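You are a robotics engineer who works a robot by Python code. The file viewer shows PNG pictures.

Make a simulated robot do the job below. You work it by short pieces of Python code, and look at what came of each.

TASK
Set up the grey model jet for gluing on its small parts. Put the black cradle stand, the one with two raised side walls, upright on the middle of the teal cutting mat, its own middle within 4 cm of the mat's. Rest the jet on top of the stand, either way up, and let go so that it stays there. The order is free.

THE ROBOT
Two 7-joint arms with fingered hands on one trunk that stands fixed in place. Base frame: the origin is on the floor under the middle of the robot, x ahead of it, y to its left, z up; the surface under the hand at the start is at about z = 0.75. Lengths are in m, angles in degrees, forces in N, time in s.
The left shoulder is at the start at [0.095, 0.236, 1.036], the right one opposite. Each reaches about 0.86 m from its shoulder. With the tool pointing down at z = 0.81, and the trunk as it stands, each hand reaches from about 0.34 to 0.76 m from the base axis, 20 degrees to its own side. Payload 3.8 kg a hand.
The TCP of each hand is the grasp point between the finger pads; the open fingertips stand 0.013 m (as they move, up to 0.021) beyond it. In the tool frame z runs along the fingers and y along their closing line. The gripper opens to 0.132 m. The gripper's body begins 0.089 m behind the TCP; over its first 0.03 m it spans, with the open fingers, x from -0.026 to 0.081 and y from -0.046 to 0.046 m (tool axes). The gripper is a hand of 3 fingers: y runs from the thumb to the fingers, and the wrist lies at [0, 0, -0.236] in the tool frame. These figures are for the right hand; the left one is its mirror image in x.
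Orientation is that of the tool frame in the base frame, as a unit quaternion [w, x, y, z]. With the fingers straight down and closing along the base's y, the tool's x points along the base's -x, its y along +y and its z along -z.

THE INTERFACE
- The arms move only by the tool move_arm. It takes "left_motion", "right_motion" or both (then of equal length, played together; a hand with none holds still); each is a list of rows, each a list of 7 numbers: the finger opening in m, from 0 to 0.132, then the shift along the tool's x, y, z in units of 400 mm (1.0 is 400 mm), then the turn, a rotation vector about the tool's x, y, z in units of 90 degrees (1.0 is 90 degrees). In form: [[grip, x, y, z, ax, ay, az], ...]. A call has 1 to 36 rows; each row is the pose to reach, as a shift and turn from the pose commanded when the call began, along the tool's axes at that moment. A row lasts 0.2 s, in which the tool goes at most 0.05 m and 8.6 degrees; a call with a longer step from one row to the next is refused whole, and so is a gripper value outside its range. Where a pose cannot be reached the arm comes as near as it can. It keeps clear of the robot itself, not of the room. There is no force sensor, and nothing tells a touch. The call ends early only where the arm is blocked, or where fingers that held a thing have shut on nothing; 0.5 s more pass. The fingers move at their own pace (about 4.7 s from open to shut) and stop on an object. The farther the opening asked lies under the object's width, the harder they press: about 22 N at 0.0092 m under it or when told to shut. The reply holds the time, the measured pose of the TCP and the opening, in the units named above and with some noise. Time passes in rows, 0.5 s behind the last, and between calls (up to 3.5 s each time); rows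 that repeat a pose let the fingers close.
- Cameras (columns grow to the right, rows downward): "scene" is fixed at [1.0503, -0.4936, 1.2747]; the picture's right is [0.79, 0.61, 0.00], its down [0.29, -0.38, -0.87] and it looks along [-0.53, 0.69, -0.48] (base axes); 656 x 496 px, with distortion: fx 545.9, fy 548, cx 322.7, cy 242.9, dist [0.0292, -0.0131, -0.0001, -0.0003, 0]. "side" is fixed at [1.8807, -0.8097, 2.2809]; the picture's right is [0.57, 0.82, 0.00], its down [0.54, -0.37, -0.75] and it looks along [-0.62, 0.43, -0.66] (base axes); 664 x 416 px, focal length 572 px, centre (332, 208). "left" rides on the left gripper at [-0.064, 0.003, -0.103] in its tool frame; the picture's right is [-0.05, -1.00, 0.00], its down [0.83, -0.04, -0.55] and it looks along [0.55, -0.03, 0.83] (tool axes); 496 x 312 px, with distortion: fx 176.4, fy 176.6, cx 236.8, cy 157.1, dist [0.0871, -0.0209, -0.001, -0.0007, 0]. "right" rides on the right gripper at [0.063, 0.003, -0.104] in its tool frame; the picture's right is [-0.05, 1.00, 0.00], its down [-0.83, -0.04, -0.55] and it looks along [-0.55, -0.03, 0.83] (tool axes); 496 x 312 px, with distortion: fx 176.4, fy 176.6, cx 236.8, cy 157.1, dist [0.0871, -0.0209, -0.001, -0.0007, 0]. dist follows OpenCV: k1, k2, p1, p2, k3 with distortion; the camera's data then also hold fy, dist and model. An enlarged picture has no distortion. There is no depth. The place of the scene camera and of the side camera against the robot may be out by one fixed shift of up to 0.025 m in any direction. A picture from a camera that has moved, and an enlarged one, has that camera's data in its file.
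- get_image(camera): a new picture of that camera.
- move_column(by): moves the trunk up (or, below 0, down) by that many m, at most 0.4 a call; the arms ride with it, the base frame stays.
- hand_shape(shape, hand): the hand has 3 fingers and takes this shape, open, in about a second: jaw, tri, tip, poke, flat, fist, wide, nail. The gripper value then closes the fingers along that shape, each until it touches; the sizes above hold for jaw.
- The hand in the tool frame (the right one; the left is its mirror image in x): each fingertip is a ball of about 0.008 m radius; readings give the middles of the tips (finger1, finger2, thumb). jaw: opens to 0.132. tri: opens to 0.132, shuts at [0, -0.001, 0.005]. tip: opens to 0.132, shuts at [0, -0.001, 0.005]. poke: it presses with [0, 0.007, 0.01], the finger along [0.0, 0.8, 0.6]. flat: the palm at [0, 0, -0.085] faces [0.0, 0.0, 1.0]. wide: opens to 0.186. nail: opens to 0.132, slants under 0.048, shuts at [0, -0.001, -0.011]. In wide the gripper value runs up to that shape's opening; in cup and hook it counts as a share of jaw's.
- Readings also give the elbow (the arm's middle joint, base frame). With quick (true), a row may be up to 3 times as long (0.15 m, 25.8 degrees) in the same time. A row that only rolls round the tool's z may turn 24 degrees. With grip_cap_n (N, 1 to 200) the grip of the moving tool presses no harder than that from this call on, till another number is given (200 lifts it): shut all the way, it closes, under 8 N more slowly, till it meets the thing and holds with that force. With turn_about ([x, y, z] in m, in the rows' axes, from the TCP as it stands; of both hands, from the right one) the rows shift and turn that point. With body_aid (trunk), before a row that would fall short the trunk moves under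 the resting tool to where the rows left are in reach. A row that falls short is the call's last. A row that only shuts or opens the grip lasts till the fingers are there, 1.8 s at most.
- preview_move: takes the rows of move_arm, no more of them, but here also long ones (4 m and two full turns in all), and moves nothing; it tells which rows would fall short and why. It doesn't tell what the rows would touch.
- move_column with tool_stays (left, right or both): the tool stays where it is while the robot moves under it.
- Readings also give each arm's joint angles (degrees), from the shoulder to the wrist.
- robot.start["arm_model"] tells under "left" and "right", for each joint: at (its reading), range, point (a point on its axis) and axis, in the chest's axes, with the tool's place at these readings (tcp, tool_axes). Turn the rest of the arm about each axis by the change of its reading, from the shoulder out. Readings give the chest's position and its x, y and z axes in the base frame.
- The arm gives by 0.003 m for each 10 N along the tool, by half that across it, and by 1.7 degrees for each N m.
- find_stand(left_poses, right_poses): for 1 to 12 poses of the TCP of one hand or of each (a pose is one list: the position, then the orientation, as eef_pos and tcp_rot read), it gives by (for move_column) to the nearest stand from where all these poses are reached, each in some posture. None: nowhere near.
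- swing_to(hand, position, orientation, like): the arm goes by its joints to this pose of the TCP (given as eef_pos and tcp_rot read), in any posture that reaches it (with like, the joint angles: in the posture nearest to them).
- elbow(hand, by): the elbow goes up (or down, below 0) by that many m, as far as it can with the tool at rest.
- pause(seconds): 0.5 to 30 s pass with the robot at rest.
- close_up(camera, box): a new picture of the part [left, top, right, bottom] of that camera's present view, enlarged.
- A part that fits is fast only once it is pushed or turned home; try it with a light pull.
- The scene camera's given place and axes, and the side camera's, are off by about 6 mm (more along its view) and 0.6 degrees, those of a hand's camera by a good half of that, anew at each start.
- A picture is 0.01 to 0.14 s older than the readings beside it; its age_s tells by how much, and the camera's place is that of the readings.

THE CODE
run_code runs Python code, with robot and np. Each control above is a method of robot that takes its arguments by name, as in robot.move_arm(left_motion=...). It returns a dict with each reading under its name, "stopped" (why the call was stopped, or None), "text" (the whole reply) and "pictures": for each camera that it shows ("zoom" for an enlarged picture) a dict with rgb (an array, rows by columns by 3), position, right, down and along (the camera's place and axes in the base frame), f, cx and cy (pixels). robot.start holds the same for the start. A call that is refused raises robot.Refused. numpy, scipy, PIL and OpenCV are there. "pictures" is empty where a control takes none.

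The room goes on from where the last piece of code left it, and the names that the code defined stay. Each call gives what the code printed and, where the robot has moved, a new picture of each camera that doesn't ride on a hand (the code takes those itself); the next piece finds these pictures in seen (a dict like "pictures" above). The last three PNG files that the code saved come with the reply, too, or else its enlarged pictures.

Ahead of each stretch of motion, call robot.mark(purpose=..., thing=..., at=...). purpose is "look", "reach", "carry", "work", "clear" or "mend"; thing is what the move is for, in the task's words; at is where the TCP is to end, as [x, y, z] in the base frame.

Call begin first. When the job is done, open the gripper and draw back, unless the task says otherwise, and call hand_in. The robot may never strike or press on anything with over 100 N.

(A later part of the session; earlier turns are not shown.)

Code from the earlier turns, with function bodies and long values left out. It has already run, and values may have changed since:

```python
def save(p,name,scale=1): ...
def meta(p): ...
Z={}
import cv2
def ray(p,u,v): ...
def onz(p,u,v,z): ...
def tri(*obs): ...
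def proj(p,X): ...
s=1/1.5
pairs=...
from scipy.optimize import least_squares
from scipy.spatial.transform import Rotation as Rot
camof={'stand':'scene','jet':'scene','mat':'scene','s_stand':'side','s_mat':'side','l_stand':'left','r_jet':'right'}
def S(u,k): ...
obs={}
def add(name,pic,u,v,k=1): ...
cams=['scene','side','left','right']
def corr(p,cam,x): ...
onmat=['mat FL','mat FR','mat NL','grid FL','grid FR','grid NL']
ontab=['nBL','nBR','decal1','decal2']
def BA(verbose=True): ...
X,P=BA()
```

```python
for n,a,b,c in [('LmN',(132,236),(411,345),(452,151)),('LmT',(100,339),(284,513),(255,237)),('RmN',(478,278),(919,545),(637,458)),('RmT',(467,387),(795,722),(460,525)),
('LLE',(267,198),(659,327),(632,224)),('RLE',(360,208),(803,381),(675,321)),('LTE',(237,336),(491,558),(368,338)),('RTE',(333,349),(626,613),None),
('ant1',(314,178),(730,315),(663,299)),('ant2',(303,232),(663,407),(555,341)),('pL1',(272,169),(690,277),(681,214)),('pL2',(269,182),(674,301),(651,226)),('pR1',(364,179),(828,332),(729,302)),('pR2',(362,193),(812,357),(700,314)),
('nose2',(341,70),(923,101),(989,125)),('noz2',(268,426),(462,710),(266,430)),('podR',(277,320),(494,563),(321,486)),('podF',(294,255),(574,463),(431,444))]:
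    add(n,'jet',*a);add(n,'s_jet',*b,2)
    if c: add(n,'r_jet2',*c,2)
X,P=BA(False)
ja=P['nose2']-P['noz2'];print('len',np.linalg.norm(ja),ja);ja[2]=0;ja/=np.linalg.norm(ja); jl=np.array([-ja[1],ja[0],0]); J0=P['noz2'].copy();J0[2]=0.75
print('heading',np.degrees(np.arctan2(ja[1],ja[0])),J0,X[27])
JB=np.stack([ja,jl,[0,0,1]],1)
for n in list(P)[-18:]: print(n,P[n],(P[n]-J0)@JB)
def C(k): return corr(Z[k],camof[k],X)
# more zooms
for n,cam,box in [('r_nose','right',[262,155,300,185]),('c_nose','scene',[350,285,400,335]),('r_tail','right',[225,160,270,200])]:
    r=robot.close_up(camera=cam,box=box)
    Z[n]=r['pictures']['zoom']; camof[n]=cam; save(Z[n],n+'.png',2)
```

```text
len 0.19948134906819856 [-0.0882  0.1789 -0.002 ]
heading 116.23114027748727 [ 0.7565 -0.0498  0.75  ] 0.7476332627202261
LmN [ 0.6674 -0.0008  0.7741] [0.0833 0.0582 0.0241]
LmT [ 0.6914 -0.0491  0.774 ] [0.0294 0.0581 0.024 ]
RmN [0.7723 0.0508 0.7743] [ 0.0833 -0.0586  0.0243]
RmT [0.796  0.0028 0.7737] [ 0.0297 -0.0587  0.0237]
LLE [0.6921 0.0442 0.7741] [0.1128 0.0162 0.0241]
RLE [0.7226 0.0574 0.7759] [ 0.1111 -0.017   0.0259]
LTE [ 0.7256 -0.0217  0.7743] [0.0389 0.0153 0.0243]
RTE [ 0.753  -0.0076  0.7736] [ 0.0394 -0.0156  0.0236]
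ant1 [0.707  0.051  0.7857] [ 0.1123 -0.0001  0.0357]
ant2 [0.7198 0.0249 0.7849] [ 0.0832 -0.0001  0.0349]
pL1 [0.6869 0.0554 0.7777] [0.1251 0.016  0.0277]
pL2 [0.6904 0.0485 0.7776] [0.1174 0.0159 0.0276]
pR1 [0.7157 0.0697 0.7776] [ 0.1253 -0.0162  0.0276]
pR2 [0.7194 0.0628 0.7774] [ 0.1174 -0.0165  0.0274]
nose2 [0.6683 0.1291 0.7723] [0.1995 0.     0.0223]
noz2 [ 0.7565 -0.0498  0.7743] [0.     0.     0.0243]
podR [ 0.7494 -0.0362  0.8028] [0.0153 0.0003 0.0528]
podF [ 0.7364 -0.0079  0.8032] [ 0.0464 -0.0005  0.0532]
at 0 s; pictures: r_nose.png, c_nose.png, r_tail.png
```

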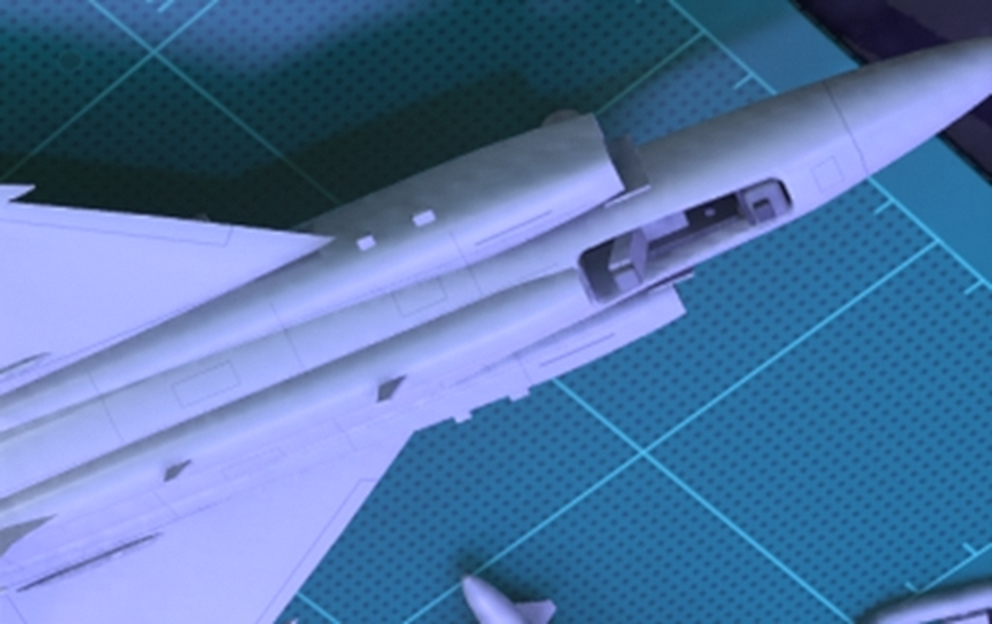

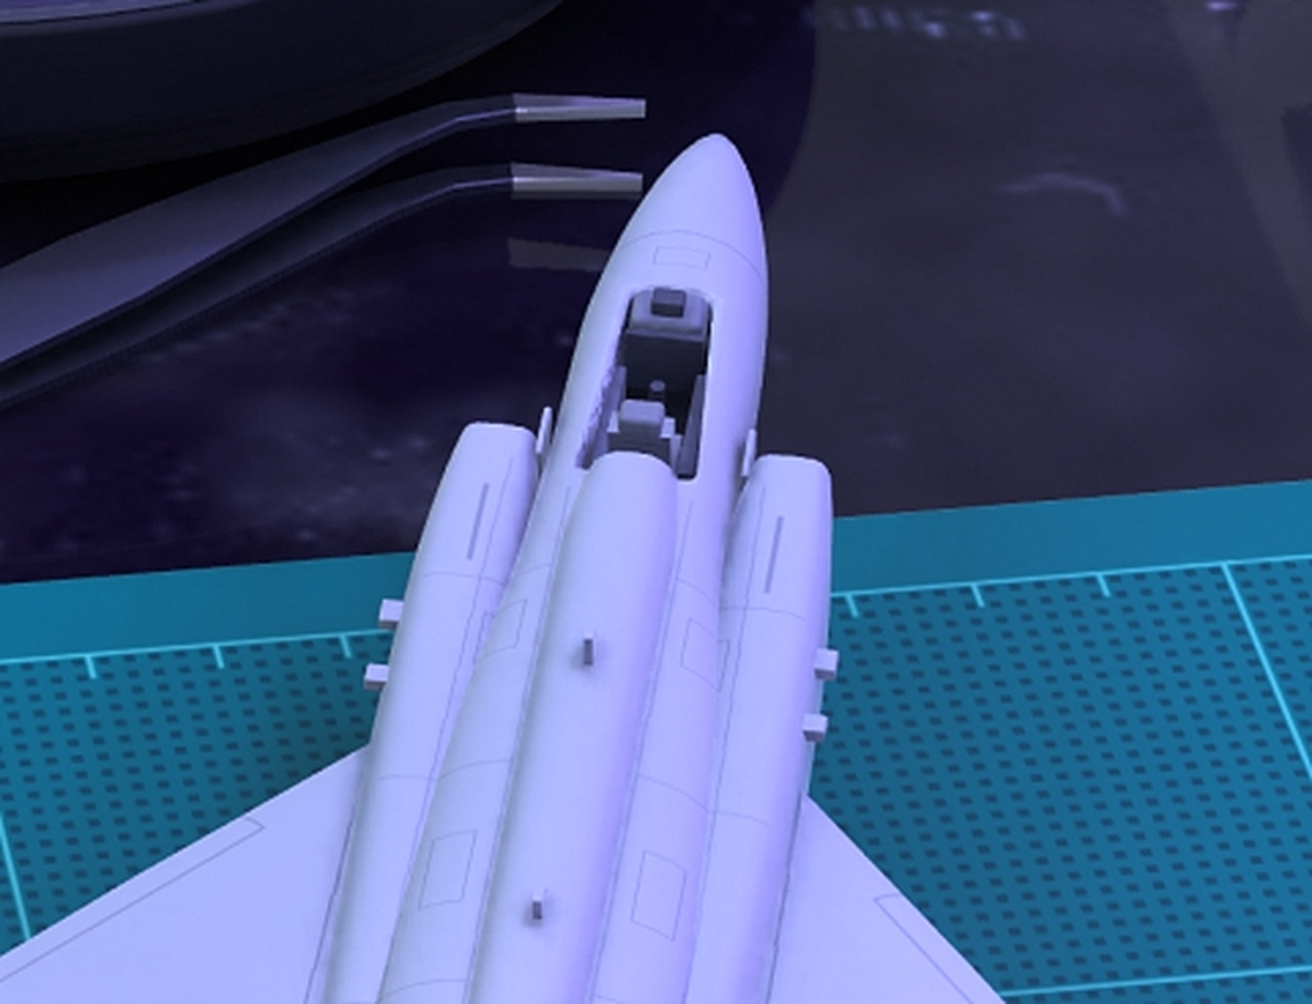

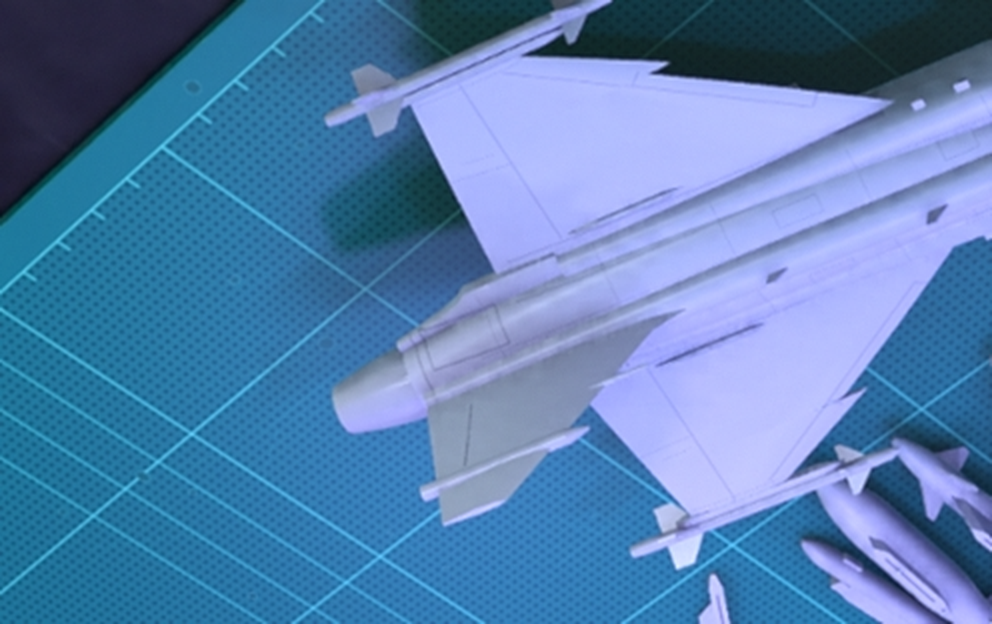

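```python
sa=(P['nTR']-P['nTL'])+(P['fTR']-P['fTL'])+(P['nBR']-P['nBL']);sa[2]=0;sa/=np.linalg.norm(sa);sl=np.array([-sa[1],sa[0],0]);SB=np.stack([sa,sl,[0,0,1]],1)
S0=(P['nBL']+P['nBR'])/2; w=((P['fTL']+P['fTR']+P['nTL']+P['nTR'])/4-S0)@sl; S0=S0+sl*w; S0[2]=X[27]
print('stand',S0,np.degrees(np.arctan2(sa[1],sa[0])))
for n in ['nBL','nBR','nTL','nTR','fTL','fTR','kL','kR']: print(n,(P[n]-S0)@SB)
def T(*o): 
    return tri(*[(C(k),S(u,sc),S(v,sc)) for k,u,v,sc in o])
for n,o in {'plat R slot corner far':[('s_stand',684,313,1.5),('l_stand',388,182,2),('stand',478,170,1)],
 'plat L slot corner far':[('s_stand',340,183,1.5),('l_stand',486,516,2),('stand',165,139,1)]}.items():
    p,e=T(*o);print(n,(p-S0)@SB,e)
zp=p[2]
for n,u,v in [('Rslot bottom',447,286),('Lslot top',508,409),('Rslot far',388,182),('Rslot near',471,153),('Lslot far',486,516),('Lslot near',560,492)]:
    print(n,(onz(C('l_stand'),S(u,2),S(v,2),zp)-S0)@SB)
# jet intakes
for n,o in {'intake L top out':[('c_nose',468,425,2),('r_nose',611,160,2),('s_jet',755,210,2)],'intake R top out':[('c_nose',826,462,2),('r_nose',686,311,2),('s_jet',868,255,2)]}.items():
    p,e=T(*o);print(n,(p-J0)@JB,e)
def onplane(p,u,v,p0,nrm):
    o,d=ray(p,u,v);return o+d*((p0-o)@nrm)/(d@nrm)
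print('intake L low',(onplane(C('r_nose'),S(594,2),S(114,2),J0+jl*0.0145,jl)-J0)@JB)
print('nose wheel',(onplane(C('r_nose'),S(563,2),S(110,2),J0+jl*0.003,jl)-J0)@JB)
print('fin top',(onplane(C('r_tail'),S(443,2),S(524,2),J0,jl)-J0)@JB,(onplane(C('r_tail'),S(505,2),S(500,2),J0,jl)-J0)@JB,(onplane(C('r_tail'),S(683,2),S(311,2),J0,jl)-J0)@JB)
MC=(P['mat FR']+P['mat NL'])/2; ma=P['mat FL']-P['mat NL'];ma[2]=0;ma/=np.linalg.norm(ma);ml=np.array([-ma[1],ma[0],0]);MB=np.stack([ma,ml,[0,0,1]],1)
print('mat',MC,np.degrees(np.arctan2(ma[1],ma[0])))
for n,u,v in [('m1',316,162),('m2',331,189),('tank',331,207),('m4',361,225),('pyl',361,252),('tp',328,385),('yel',398,305)]:
    print(n,(onz(C('mat'),u,v,0.754)-MC)@MB)
def Rdown(xhead):
    a=np.radians(xhead);x=np.array([np.cos(a),np.sin(a),0]);z=np.array([0,0,-1.]);return np.stack([x,np.cross(z,x),z],1)
def quat(R):
    q=Rot.from_matrix(R).as_quat();return [q[3],*q[:3]]
def mat(q): return Rot.from_quat([*q[1:],q[0]]).as_matrix()
def pose(p,R): return [float(a) for a in [*p,*quat(R)]]
gj=J0+ja*0.132+[0,0,0.028]
Rp=[pose(gj,Rdown(116.2)),pose(gj+[0,0,0.08],Rdown(116.2)),pose(MC+ma*0.02+[0,0,0.075],Rdown(135)),pose(MC+ma*0.02+[0,0,0.13],Rdown(135))]
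Lp=[pose(S0+[0,0,0.04],Rdown(202.8)),pose(MC+[0,0,0.04],Rdown(135)),pose(MC+[0,0,0.1],Rdown(135))]
print(robot.find_stand(right_poses=Rp)['text'])
print(robot.find_stand(left_poses=Lp)['text'])
print(robot.find_stand(left_poses=Lp[:1])['text'])
print(robot.find_stand(left_poses=Lp[1:])['text'])
print(robot.find_stand(right_poses=Rp[:2])['text'])
```

```text
stand [0.3068 0.3427 0.7476] 23.07322816555898
nBL [-0.0642 -0.0282 -0.    ]
nBR [ 0.0642 -0.0272 -0.0001]
nTL [-0.0609 -0.0246  0.054 ]
nTR [ 0.0569 -0.0254  0.0554]
fTL [-0.06    0.0251  0.0553]
fTR [0.0583 0.0249 0.0557]
kL [-0.0551 -0.0289  0.0085]
kR [ 0.0541 -0.0286  0.0079]
plat R slot corner far [0.0608 0.0123 0.0414] [0.0013, 0.0006, 0.0007]
plat L slot corner far [-0.0628  0.0132  0.0413] [0.0004, 0.0005, 0.0002]
Rslot bottom [0.023  0.0043 0.0413]
Lslot top [-0.0251 -0.0033  0.0413]
Rslot far [0.0601 0.012  0.0413]
Rslot near [ 0.0602 -0.0124  0.0413]
Lslot far [-0.0634  0.0133  0.0413]
Lslot near [-0.0625 -0.0123  0.0413]
intake L top out [0.1484 0.0133 0.0282] [0.0002, 0.0003, 0.0003]
intake R top out [ 0.1483 -0.0134  0.0283] [0.0004, 0.0003, 0.0002]
intake L low [0.1484 0.0145 0.0198]
nose wheel [0.1443 0.003  0.0018]
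fin top [ 0.019  -0.      0.0614] [ 0.0307 -0.      0.0615] [ 0.0664 -0.      0.0344]
mat [ 0.7777 -0.0028  0.7496] 134.7482373900222
m1 [ 0.0625 -0.0461  0.0044]
m2 [ 0.0357 -0.0484  0.0044]
tank [ 0.0195 -0.0438  0.0044]
m4 [ 0.0015 -0.0572  0.0044]
pyl [-0.0208 -0.0504  0.0044]
tp [-0.113  -0.0044  0.0044]
yel [-0.0639 -0.0583  0.0044]
by: None
by: None
by: 0.0
by: None
by: None
at 0 s; pictures: scene, side
```

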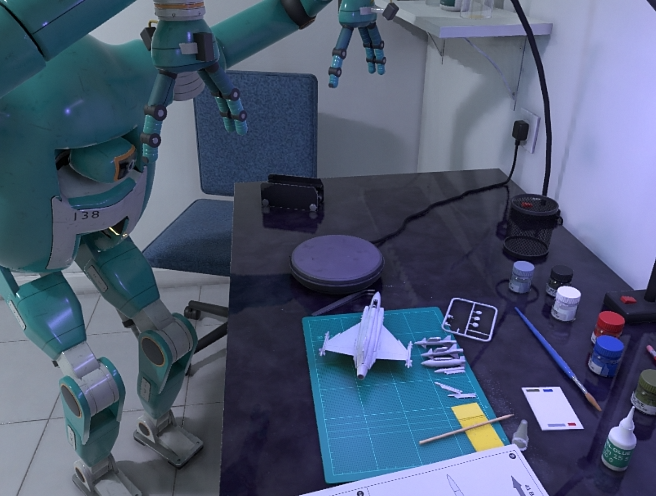

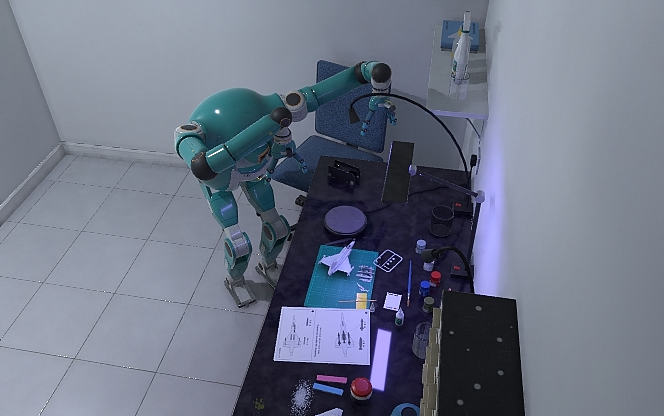

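```python
AM=robot.start['arm_model']
chestP=np.array(robot.start['chest position']);chestR=np.array(robot.start['chest axes']).T
def fk(side,q,cP=None,cR=None):
    cP=chestP if cP is None else cP; cR=chestR if cR is None else cR
    m=AM[side];R=np.eye(3);t=np.zeros(3);pts=[]
    for i in range(7):
        p=np.array(m['point'][i]);a=np.array(m['axis'][i]);a=a/np.linalg.norm(a)
        pts.append(cP+cR@(R@p+t))
        Ri=Rot.from_rotvec(a*np.radians(q[i]-m['at'][i])).as_matrix()
        t=t+R@(p-Ri@p);R=R@Ri
    return cP+cR@(R@np.array(m['tcp'])+t),cR@R@np.array(m['tool_axes']).T,np.array(pts)
for sd in ['left','right']:
    p,R,pts=fk(sd,AM[sd]['at']);print(p,R.round(2).tolist(),pts[[1,3,5]])
sh=np.array([0.095,-0.236,0]);d=np.array([np.cos(np.radians(26.8)),np.sin(np.radians(26.8)),0])
for z in [0.775,0.6,0.5,0.95]:
  for r in [0.60,0.615,0.625,0.64,0.655,0.67,0.70]:
    print(z,r,robot.find_stand(right_poses=[pose(sh+d*r+[0,0,z],Rdown(116.2))])['text'],end=' | ')
  print()
```

```text
[0.4115 0.4262 1.031 ] [[-1.0, -0.0, 0.0], [-0.0, 1.0, -0.0], [-0.0, -0.0, -1.0]] [[0.0943 0.2356 1.0344]
 [0.1691 0.5357 1.1304]
 [0.4114 0.4263 1.2673]]
[ 0.4731 -0.0376  1.0347] [[-1.0, -0.0, 0.0], [0.0, 1.0, 0.0], [-0.0, -0.0, -1.0]] [[ 0.0951 -0.2333  1.0448]
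 [ 0.3993 -0.2947  1.1372]
 [ 0.4728 -0.0376  1.2711]]
0.775 0.6 by: -0.1 | 0.775 0.615 by: None | 0.775 0.625 by: None | 0.775 0.64 by: None | 0.775 0.655 by: None | 0.775 0.67 by: None | 0.775 0.7 by: None | 
0.6 0.6 by: -0.3 | 0.6 0.615 by: -0.3 | 0.6 0.625 by: -0.3 | 0.6 0.64 by: -0.3 | 0.6 0.655 by: None | 0.6 0.67 by: None | 0.6 0.7 by: None | 
0.5 0.6 by: -0.3 | 0.5 0.615 by: -0.3 | 0.5 0.625 by: -0.3 | 0.5 0.64 by: -0.3 | 0.5 0.655 by: -0.3 | 0.5 0.67 by: None | 0.5 0.7 by: None | 
0.95 0.6 by: None | 0.95 0.615 by: None | 0.95 0.625 by: None | 0.95 0.64 by: None | 0.95 0.655 by: None | 0.95 0.67 by: None | 0.95 0.7 by: None |
at 0 s; pictures: scene, side
```

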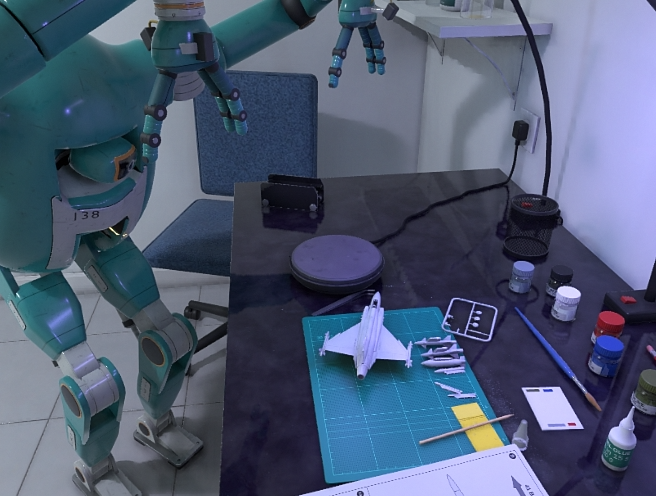

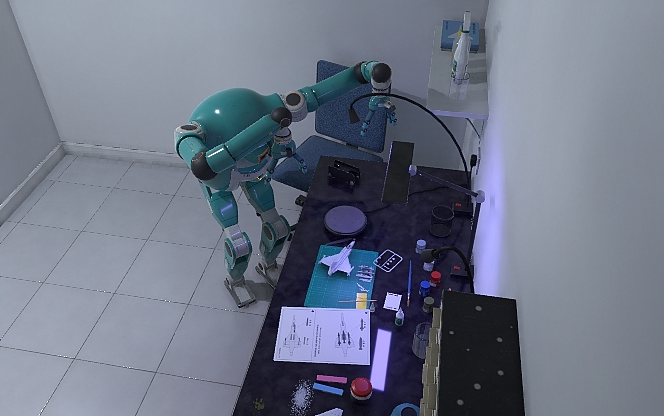

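```python
for k in cams: Z[k]=robot.start['pictures'][k]; camof[k]=k
zt=X[27]
def mirror(p):
    q=dict(p);M=np.array([1,1,-1.])
    q['position']=p['position']*M+[0,0,2*zt]
    for a in ['right','down','along']: q[a]=p[a]*M
    return q
print('bulb',tri((mirror(C('left')),300,10),(mirror(C('right')),293,73),(C('s_lamps'),424/2,200/2)))
print('bar lamp',tri((mirror(C('side')),381.5,360),(C('s_lamps'),562/2,362/2)))
print('bar lamp far end',tri((mirror(C('side')),384.5,330),(C('s_lamps'),577/2,272/2),(mirror(C('r_jet')),620/2,52/2)))
print('turntable top centre',tri((C('scene'),337,258),(C('s_lamps'),393/2,508/2)))
print('turntable edge',onz(C('s_lamps'),325/2,512/2,0.775),onz(C('s_lamps'),463/2,512/2,0.775))
print('shelf corner',tri((C('scene'),442,27),(C('s_lamps'),652/2,160/2)))
def Rt(head,tilt):
    # tool x along heading, wrist leaning toward the heading by tilt
    a=np.radians(head);l=np.array([-np.sin(a),np.cos(a),0])
    return Rot.from_rotvec(l*np.radians(tilt)).as_matrix()@Rdown(head)
def ik(side,p,R,q0,wq=0.002):
    lo,hi=np.array(AM[side]['range']).T
    def f(q):
        pp,RR,_=fk(side,q)
        return np.r_[(pp-p)*100,Rot.from_matrix(RR@R.T).as_rotvec()*30,(q-q0)*wq]
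    s=least_squares(f,np.clip(q0,lo+.1,hi-.1),bounds=(lo,hi));return s.x,np.linalg.norm(s.fun[:6])
q=np.array(AM['left']['at'])
from scipy.spatial.transform import Slerp
W=[(np.array(robot.start['left_eef_pos']),180,0),(gj+[-0.01,0.02,0.08],116.2,12),(gj,116.2,12),(gj+[-0.02,0.02,0.08],116.2,12),(S0+[0,0,0.12],23,12),(S0+[0,0,0.07],23,12),(S0+[0,0,0.04],23,33),(S0+[0,0,0.11],23,33),(MC+[-0.03,0.01,0.1],145,33),(MC+[-0.008,0.003,0.04],145,33)]
for (p0,h0,t0),(p1,h1,t1) in zip(W[:-1],W[1:]):
    for u in np.linspace(0,1,7)[1:]:
        q,e=ik('left',p0+(p1-p0)*u,Rt(h0+(h1-h0)*u,t0+(t1-t0)*u),q)
    pts=fk('left',q)[2]
    print(p1,h1,t1,q.round(0),round(e,3),'elbow',pts[3],'wrist',pts[5],np.linalg.norm(pts[5]-pts[1]).round(3))
```

```text
bulb (array([0.5574, 0.2024, 1.2065]), [0.0018, 0.0024, 0.0024])
bar lamp (array([0.8813, 0.1214, 1.2285]), [0.0025, 0.0025])
bar lamp far end (array([0.7787, 0.2242, 1.2253]), [0.0035, 0.0047, 0.006])
turntable top centre (array([0.5563, 0.1686, 0.7775]), [0.0016, 0.0016])
turntable edge [0.5105 0.0987 0.775 ] [0.6064 0.2362 0.775 ]
shelf corner (array([0.5166, 0.5749, 1.106 ]), [0.0006, 0.0006])
[0.6882 0.0886 0.858 ] 116.2 12 [ 112.   38.  -55.   53.  -98.   91. -116.] 0.001 elbow [0.4152 0.2848 1.0327] wrist [0.6664 0.1328 1.0891] 0.582
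[0.6982 0.0686 0.778 ] 116.2 12 [ 108.   32.  -58.   46. -100.   84. -119.] 0.0 elbow [0.4155 0.2583 0.9962] wrist [0.6764 0.1128 1.0091] 0.595
[0.6782 0.0886 0.858 ] 116.2 12 [ 111.   40.  -55.   57.  -97.   92. -114.] 0.0 elbow [0.4131 0.296  1.0294] wrist [0.6564 0.1328 1.0891] 0.572
[0.3068 0.3427 0.8676] 23 12 [  47.   82.    9.  139.  -66.  115. -172.] 5.637 elbow [0.1929 0.5423 0.9843] wrist [0.3328 0.3076 1.1058] 0.273
[0.3068 0.3427 0.8176] 23 12 [  43.   77.    4.  141.  -76.  115. -172.] 6.328 elbow [0.1891 0.5373 0.9505] wrist [0.3327 0.2995 1.0613] 0.262
[0.3068 0.3427 0.7876] 23 33 [  45.   73.   -5.  130.  -68.  115. -172.] 9.325 elbow [0.1996 0.5258 0.925 ] wrist [0.3909 0.3145 1.0157] 0.319
[0.3068 0.3427 0.8576] 23 33 [  50.   79.   -1.  128.  -56.  115. -172.] 7.974 elbow [0.2051 0.5348 0.9668] wrist [0.3924 0.3277 1.0737] 0.326
[0.7477 0.0072 0.8496] 145 33 [ 101.   27.  -34.   59. -128.   77.  -85.] 0.001 elbow [0.4095 0.2476 0.961 ] wrist [0.6422 0.0811 1.0478] 0.569
[0.7697 0.0002 0.7896] 145 33 [ 101.   22.  -36.   46. -129.   68.  -91.] 0.0 elbow [0.4066 0.2211 0.9499] wrist [0.6642 0.0741 0.9878] 0.594
at 0 s; pictures: none, as the robot has not moved
```

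```python
from scipy.interpolate import PchipInterpolator, CubicSpline
FL=np.diag([-1,-1,1.])
def RL(head,tilt): return Rt(head,tilt)@FL   # head = side on which wrist and camera lie
cmd={'p':np.array(robot.start['left_eef_pos']),'R':mat(robot.start['left_tcp_rot'])}
def rows(seq):
    out=[]
    for p,R,g in seq:
        out.append([float(g),*((cmd['R'].T@(np.array(p)-cmd['p']))/0.4).tolist(),*(Rot.from_matrix(cmd['R'].T@R).as_rotvec()/(np.pi/2)).tolist()])
    return out
def steps(seq):
    pp=[cmd['p']]+[s[0] for s in seq];RR=[cmd['R']]+[s[1] for s in seq]
    return np.array([[np.linalg.norm(b-a) for a,b in zip(pp[:-1],pp[1:])],[np.degrees(Rot.from_matrix(a.T@b).magnitude()) for a,b in zip(RR[:-1],RR[1:])]])
def go(seq,**kw):
    r=robot.move_arm(left_motion=rows(seq),**kw)
    print(r['text'])
    if r['stopped'] is None: cmd['p'],cmd['R']=np.array(seq[-1][0]),seq[-1][1]
    print('err',np.array(r['left_eef_pos'])-seq[-1][0],np.degrees(Rot.from_matrix(mat(r['left_tcp_rot'])@seq[-1][1].T).as_rotvec()))
    return r
def bez(pts,u):
    pts=[np.array(p,float) for p in pts]
    while len(pts)>1: pts=[a*(1-u)+b*u for a,b in zip(pts[:-1],pts[1:])]
    return pts[0]
def ease(u): u=np.clip(u,0,1);return u*u*(3-2*u)
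W=[(cmd['p'],0,0),(np.array([0.5,0.3,0.88]),55,6),(gj+[-0.005,0.01,0.05],116.2,12),(gj,116.2,12),(gj+[-0.02,0.02,0.07],116.2,12),(S0+[0,0,0.11],23,12),(S0+[0,0,0.07],23,12),(S0+[0,0,0.035],23,33),(S0+[0,0,0.10],23,33),(MC+[-0.03,0.01,0.09],145,33),(MC+[-0.008,0.003,0.035],145,33)]
seq=[]
q=np.array(AM['left']['at'])
for (p0,h0,t0),(p1,h1,t1) in zip(W[:-1],W[1:]):
    for u in np.linspace(0,1,4)[1:]:
        seq.append((p0+(p1-p0)*u,RL(h0+(h1-h0)*u,t0+(t1-t0)*u),0.06))
        q,e=ik('left',seq[-1][0],seq[-1][1],q)
    pts=fk('left',q)[2]
    print(p1,h1,t1,q.round(0),round(e,3),'elbow',pts[3],'wrist',pts[5],np.linalg.norm(pts[5]-pts[1]).round(3))
r=robot.preview_move(left_motion=rows(seq));print(r['text']);print(r.keys())
```

```text
[0.5  0.3  0.88] 55 6 [ 95.  83. -49. 102. -78.  99.   9.] 0.0 elbow [0.2811 0.4989 1.0587] wrist [0.5142 0.3202 1.115 ] 0.437
[0.6932 0.0786 0.828 ] 116.2 12 [112.  37. -60.  50. -95.  87.  63.] 0.001 elbow [0.4164 0.275  1.0259] wrist [0.6716 0.1228 1.0591] 0.587
[0.6982 0.0686 0.778 ] 116.2 12 [109.  33. -61.  46. -97.  82.  61.] 0.0 elbow [0.4161 0.2596 1.0024] wrist [0.6766 0.1128 1.0091] 0.595
[0.6782 0.0886 0.848 ] 116.2 12 [112.  41. -59.  58. -94.  89.  67.] 0.0 elbow [0.4126 0.2991 1.0322] wrist [0.6566 0.1328 1.0791] 0.572
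[0.3068 0.3427 0.8576] 23 12 [ 31.  82.  20. 132. -71. 115. -12.] 0.003 elbow [0.1523 0.5529 0.9747] wrist [0.3521 0.3618 1.0888] 0.308
[0.3068 0.3427 0.8176] 23 12 [ 28.  78.  17. 133. -79. 113. -15.] 0.0 elbow [0.1416 0.5508 0.9517] wrist [0.352  0.3619 1.0488] 0.303
[0.3068 0.3427 0.7826] 23 33 [ 36.  77.  -2. 116. -72. 115. -22.] 0.0 elbow [0.1688 0.5403 0.9369] wrist [0.4253 0.393  0.9808] 0.381
[0.3068 0.3427 0.8476] 23 33 [ 41.  85.   0. 116. -60. 115. -19.] 0.0 elbow [0.1761 0.5484 0.9895] wrist [0.4253 0.393  1.0458] 0.378
[0.7477 0.0072 0.8396] 145 33 [ 101.   28.  -36.   59. -127.   76.   96.] 0.001 elbow [0.4088 0.2503 0.9586] wrist [0.6424 0.0812 1.0378] 0.569
[0.7697 0.0002 0.7846] 145 33 [ 101.   23.  -37.   46. -128.   67.   89.] 0.0 elbow [0.4067 0.2222 0.9499] wrist [0.6644 0.0742 0.9828] 0.595
every row is in reach
left fingertips at the last pose, as now bent (base frame): [[0.721, -0.056, 0.774], [0.738, -0.068, 0.787], [0.815, 0.06, 0.782]]
dict_keys(['stopped', 'text', 'every row is in reach', 'left fingertips at the last pose, as now bent (base frame)', 'pictures'])
at 0 s; pictures: scene, side
```

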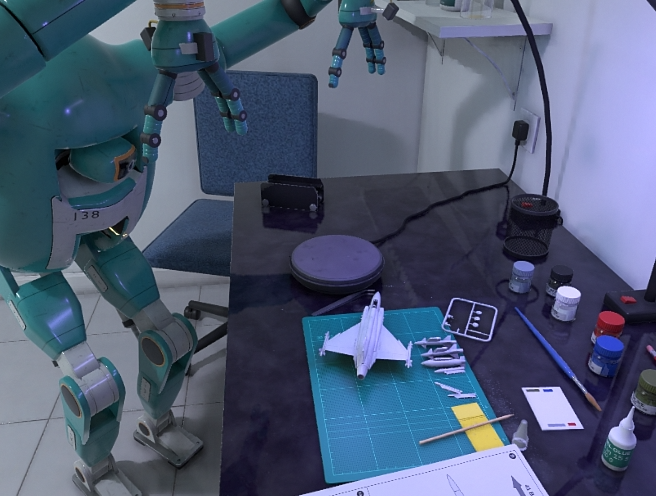

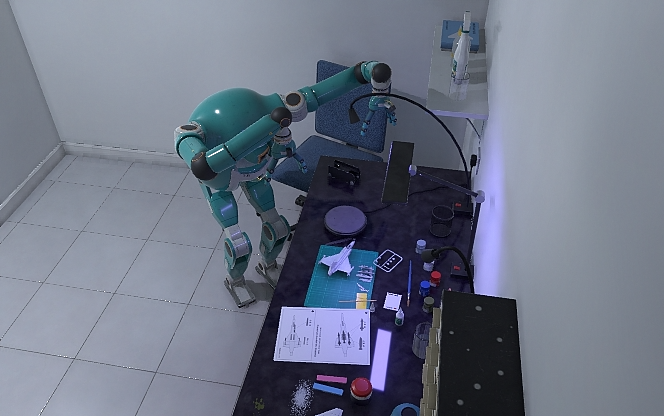

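```python
LAMP=np.array([0.5574,0.2024,1.2065])
def segd(p,a,b):
    t=np.clip((p-a)@(b-a)/((b-a)@(b-a)),0,1);return np.linalg.norm(a+t*(b-a)-p)
def lampcheck(seq,q):
    out=[]
    for p,R,g in seq:
        q,e=ik('left',p,R,np.array(q,float));pts=fk('left',q)[2]
        out.append(min(segd(LAMP+[0,0,dz],pts[3],pts[5]) for dz in [0,0.05,0.1]))
    return np.round(out,3)
JH=116.23
Rg=RL(JH,12)
gj=J0+ja*0.133+[0,0,0.029]
pre=gj-Rg[:,2]*0.045
p0=cmd['p'].copy();N=22;seq=[]
for i in range(1,N+1):
    u=ease(i/N)
    p=bez([p0,[0.43,0.385,0.86],[0.56,0.22,0.84],pre-Rg[:,2]*0.04+[-0.01,0.01,0],pre],u)
    v=0.5*ease(i/(N-2))+0.5*min(1,i/(N-2))
    seq.append((p,RL(JH*v,12*v*v),max(0.058,0.132-0.005*i)))
print(steps(seq).max(1));d=lampcheck(seq,AM['left']['at']);print(d);print(np.array([s[0] for s in seq])[:,2])
pv=robot.preview_move(left_motion=rows(seq));print(pv['text'])
if d.min()>0.105 and 'every row' in pv['text']:
    robot.mark(purpose='reach',thing='grey model jet',at=gj.tolist())
    r=go(seq)
    Z['l1']=robot.get_image(camera='left')['pictures']['left'];camof['l1']='left';save(Z['l1'],'l1.png',2.5)
```

```text
[0.0423 7.2933]
[0.266 0.262 0.256 0.244 0.228 0.209 0.188 0.165 0.144 0.127 0.119 0.121
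 0.13  0.137 0.143 0.148 0.152 0.157 0.161 0.164 0.166 0.167]
[1.028  1.0166 0.9995 0.9787 0.9564 0.9342 0.9136 0.8958 0.8811 0.8698
 0.8615 0.8556 0.8514 0.8481 0.8451 0.8419 0.8382 0.8341 0.8301 0.8265
 0.8239 0.823 ]
every row is in reach
left fingertips at the last pose, as now bent (base frame): [[0.623, 0.055, 0.816], [0.633, 0.034, 0.821], [0.761, 0.11, 0.819]]
time: 4.7
left_eef_pos: [0.6935, 0.078, 0.8231]
left_tcp_rot: [0.057, 0.843, -0.527, 0.09]
left_opening: 0.0575
left_shape: jaw
left_fingertips: [[-0.0125, 0.0367, 0.0043], [0.0121, 0.0372, 0.0047], [0.0001, -0.0388, 0.0045]]
left_joint angles: [110.4, 36.1, -57.4, 50.4, -98.0, 87.4, 62.7]
left_elbow: [0.4186, 0.2766, 1.0188]
right_eef_pos: [0.4737, -0.0374, 1.0357]
right_tcp_rot: [0.001, 0.0, 1.0, -0.001]
right_opening: 0.1317
right_shape: jaw
right_fingertips: [[0.0123, 0.0744, 0.005], [-0.0124, 0.074, 0.0048], [-0.0009, -0.0749, 0.0036]]
right_joint angles: [129.9, 44.7, -54.6, 89.7, 105.6, -115.1, -9.9]
right_elbow: [0.3987, -0.2929, 1.1401]
left joints allow a turn about the tool's z of: [230.0, -110.0]
trunk travel left (down, up): [-0.337, 0.145]
chest position: [0.0482, -0.0003, 1.0354]
chest axes: [[0.8654, 0.0, -0.5011], [0.0, 1.0, 0.0], [0.5011, 0.0, 0.8654]]
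err [-0.0001  0.0001  0.0001] [-0.2399 -0.0383 -0.2605]
at 5 s; pictures: scene, side, l1.png
```

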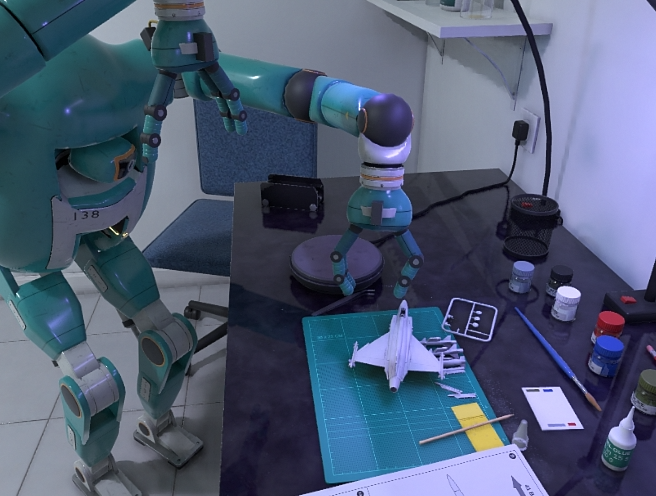

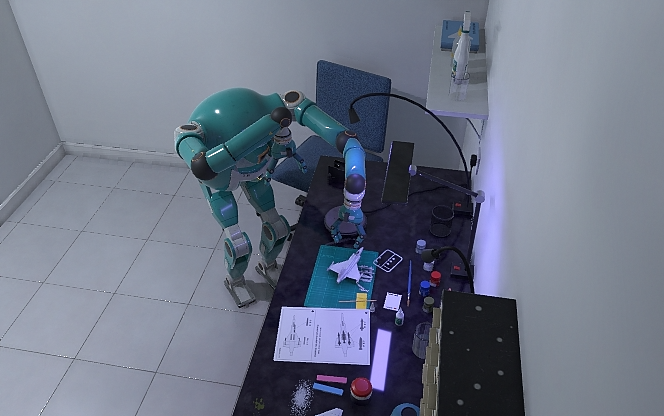

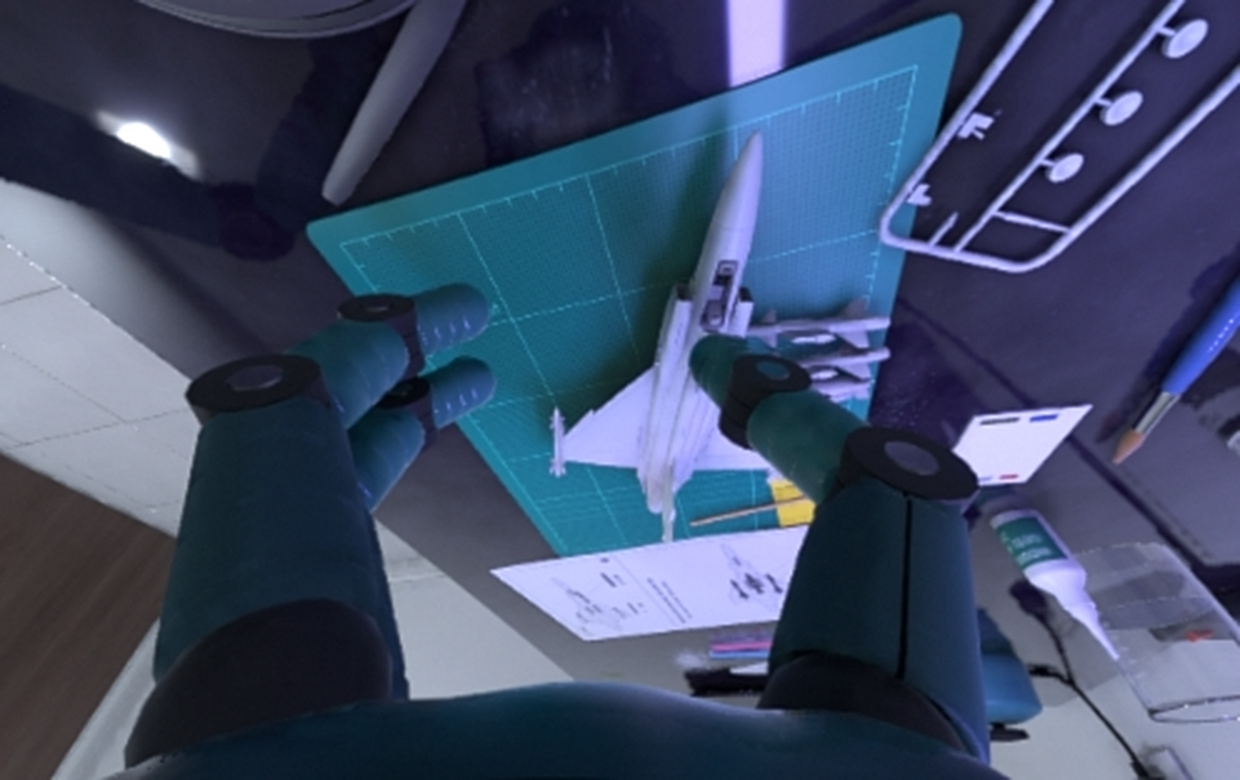

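```python
def zoom(n,cam,box,sc=2):
    r=robot.close_up(camera=cam,box=box)
    Z[n]=r['pictures']['zoom']; camof[n]=cam; save(Z[n],n+'.png',sc)
zoom('c2','scene',[335,290,475,400]);zoom('s2','side',[322,238,378,290]);zoom('r2','right',[220,155,310,215])
```

```text
at 5 s; pictures: c2.png, s2.png, r2.png
```

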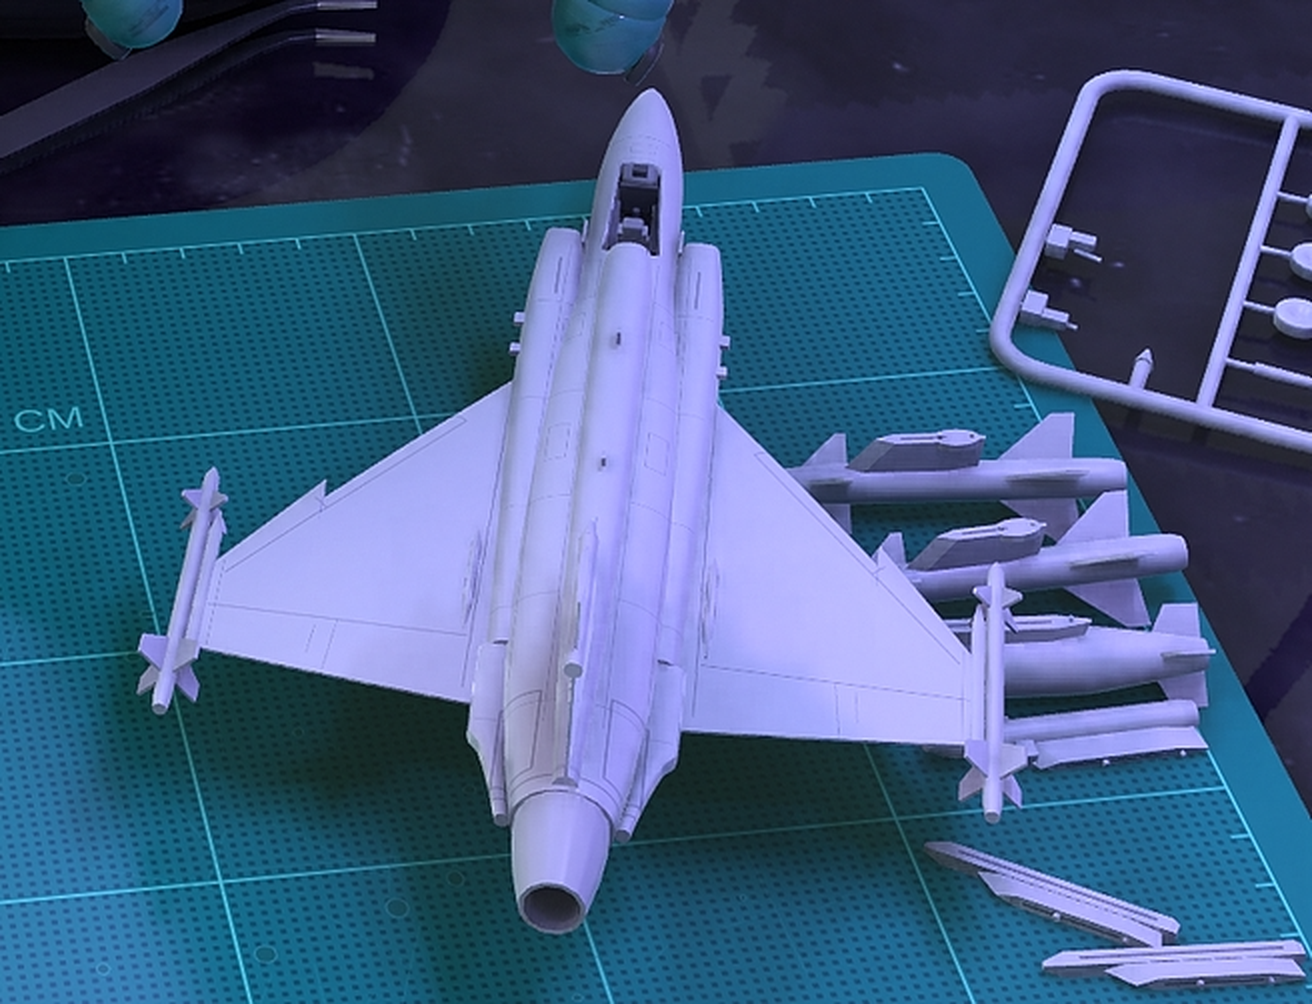

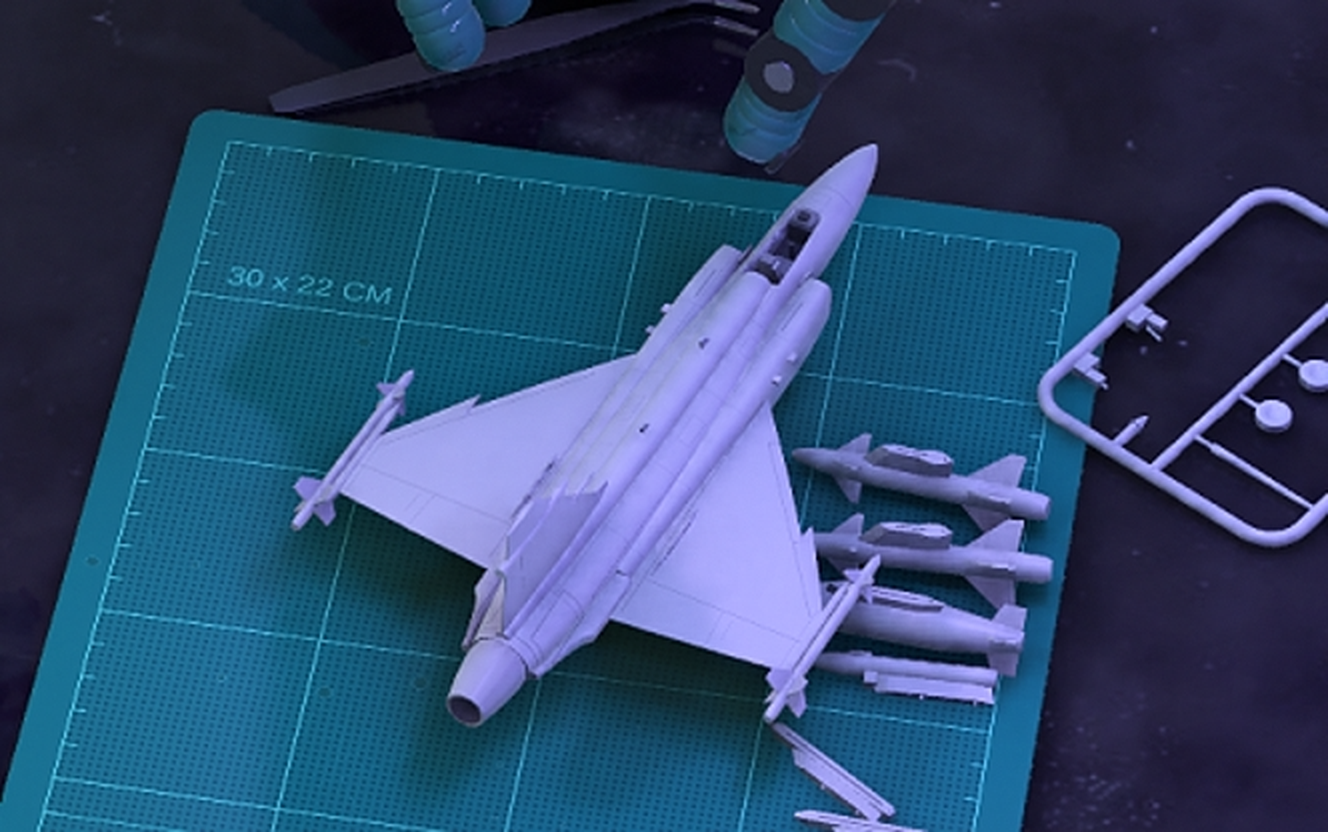

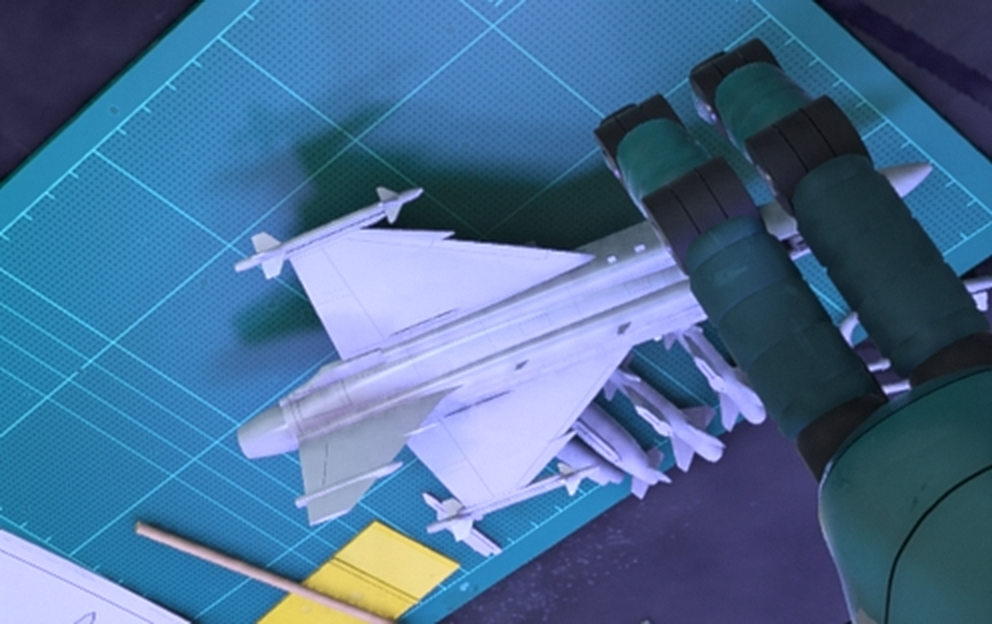

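```python
JM={n:(P[n]-J0)@JB for n in list(P)[-18:]}
zoom('l2','left',[200,40,340,220],3)
for n,a,b,c in [('LmN',(213,467),(412,371),(423,190)),('LmT',(160,709),(296,526),(235,268)),('RmN',(996,563),(878,556),(599,466)),('RmT',(992,817),(769,718),(428,530)),
('ant1',(618,340),(704,344),(624,329)),('ant2',(603,463),(644,429),(521,366)),('pL1',(519,318),(666,308),(639,248)),('pL2',(514,348),(650,330),(611,259)),('pR1',(725,342),(792,357),None),('pR2',(722,372),(777,381),None),
('nose2',(652,88),(875,144),(932,166)),('noz2',(552,908),(464,709),None),('podR',(573,668),(494,572),(297,505))]:
    add('b'+n,'c2',*a,2);add('b'+n,'s2',*b,2)
    if c: add('b'+n,'r2',*c,2)
for n,u,v in [('bnose2',758,131),('grid FL',340,245),('grid FR',917,66),('tp',692,524),('decal1',975,415),('bLmN',557,407)]: add(n,'l1',u,v,2.5)
X,P=BA(False);print(X[:28])
def fitjet(pre_):
    ns=[n for n in JM if pre_+n in P]
    A=np.array([JM[n] for n in ns]);B=np.array([P[pre_+n] for n in ns])
    R,_=Rot.align_vectors(B-B.mean(0),A-A.mean(0));t=B.mean(0)-R.apply(A.mean(0))
    print('jet',t,R.as_euler('ZYX',degrees=True),np.abs(R.apply(A)+t-B).max())
    return t,R
J1,JR1=fitjet('b')
for n in ['bnose2','bpL1','bpR1','bant1','mat FL','nBL','nBR']: print(n,P[n])
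zoom('stand2','scene',[240,160,350,240],1)
```

```text
[-0.0017 -0.0039 -0.0111 -0.0007  0.0004  0.0029  0.0006 -0.0095  0.002
 -0.0001  0.001  -0.0016 -0.0005  0.0021  0.0021 -0.0006  0.0006  0.0002
  0.0023 -0.0011 -0.0003  0.0012 -0.0003 -0.0006 -0.0019  0.0024 -0.0005
  0.7457]
jet [ 0.8018 -0.0422  0.7483] [116.4288   0.1564  -0.0985] 0.0005728174649994588
bnose2 [0.7127 0.137  0.7701]
bpL1 [0.7318 0.0627 0.7756]
bpR1 [0.7605 0.0771 0.7756]
bant1 [0.752  0.0585 0.7837]
mat FL [0.5947 0.0269 0.7478]
nBL [0.2575 0.2927 0.7457]
nBR [0.3753 0.3441 0.7457]
at 5 s; pictures: l2.png, stand2.png
```

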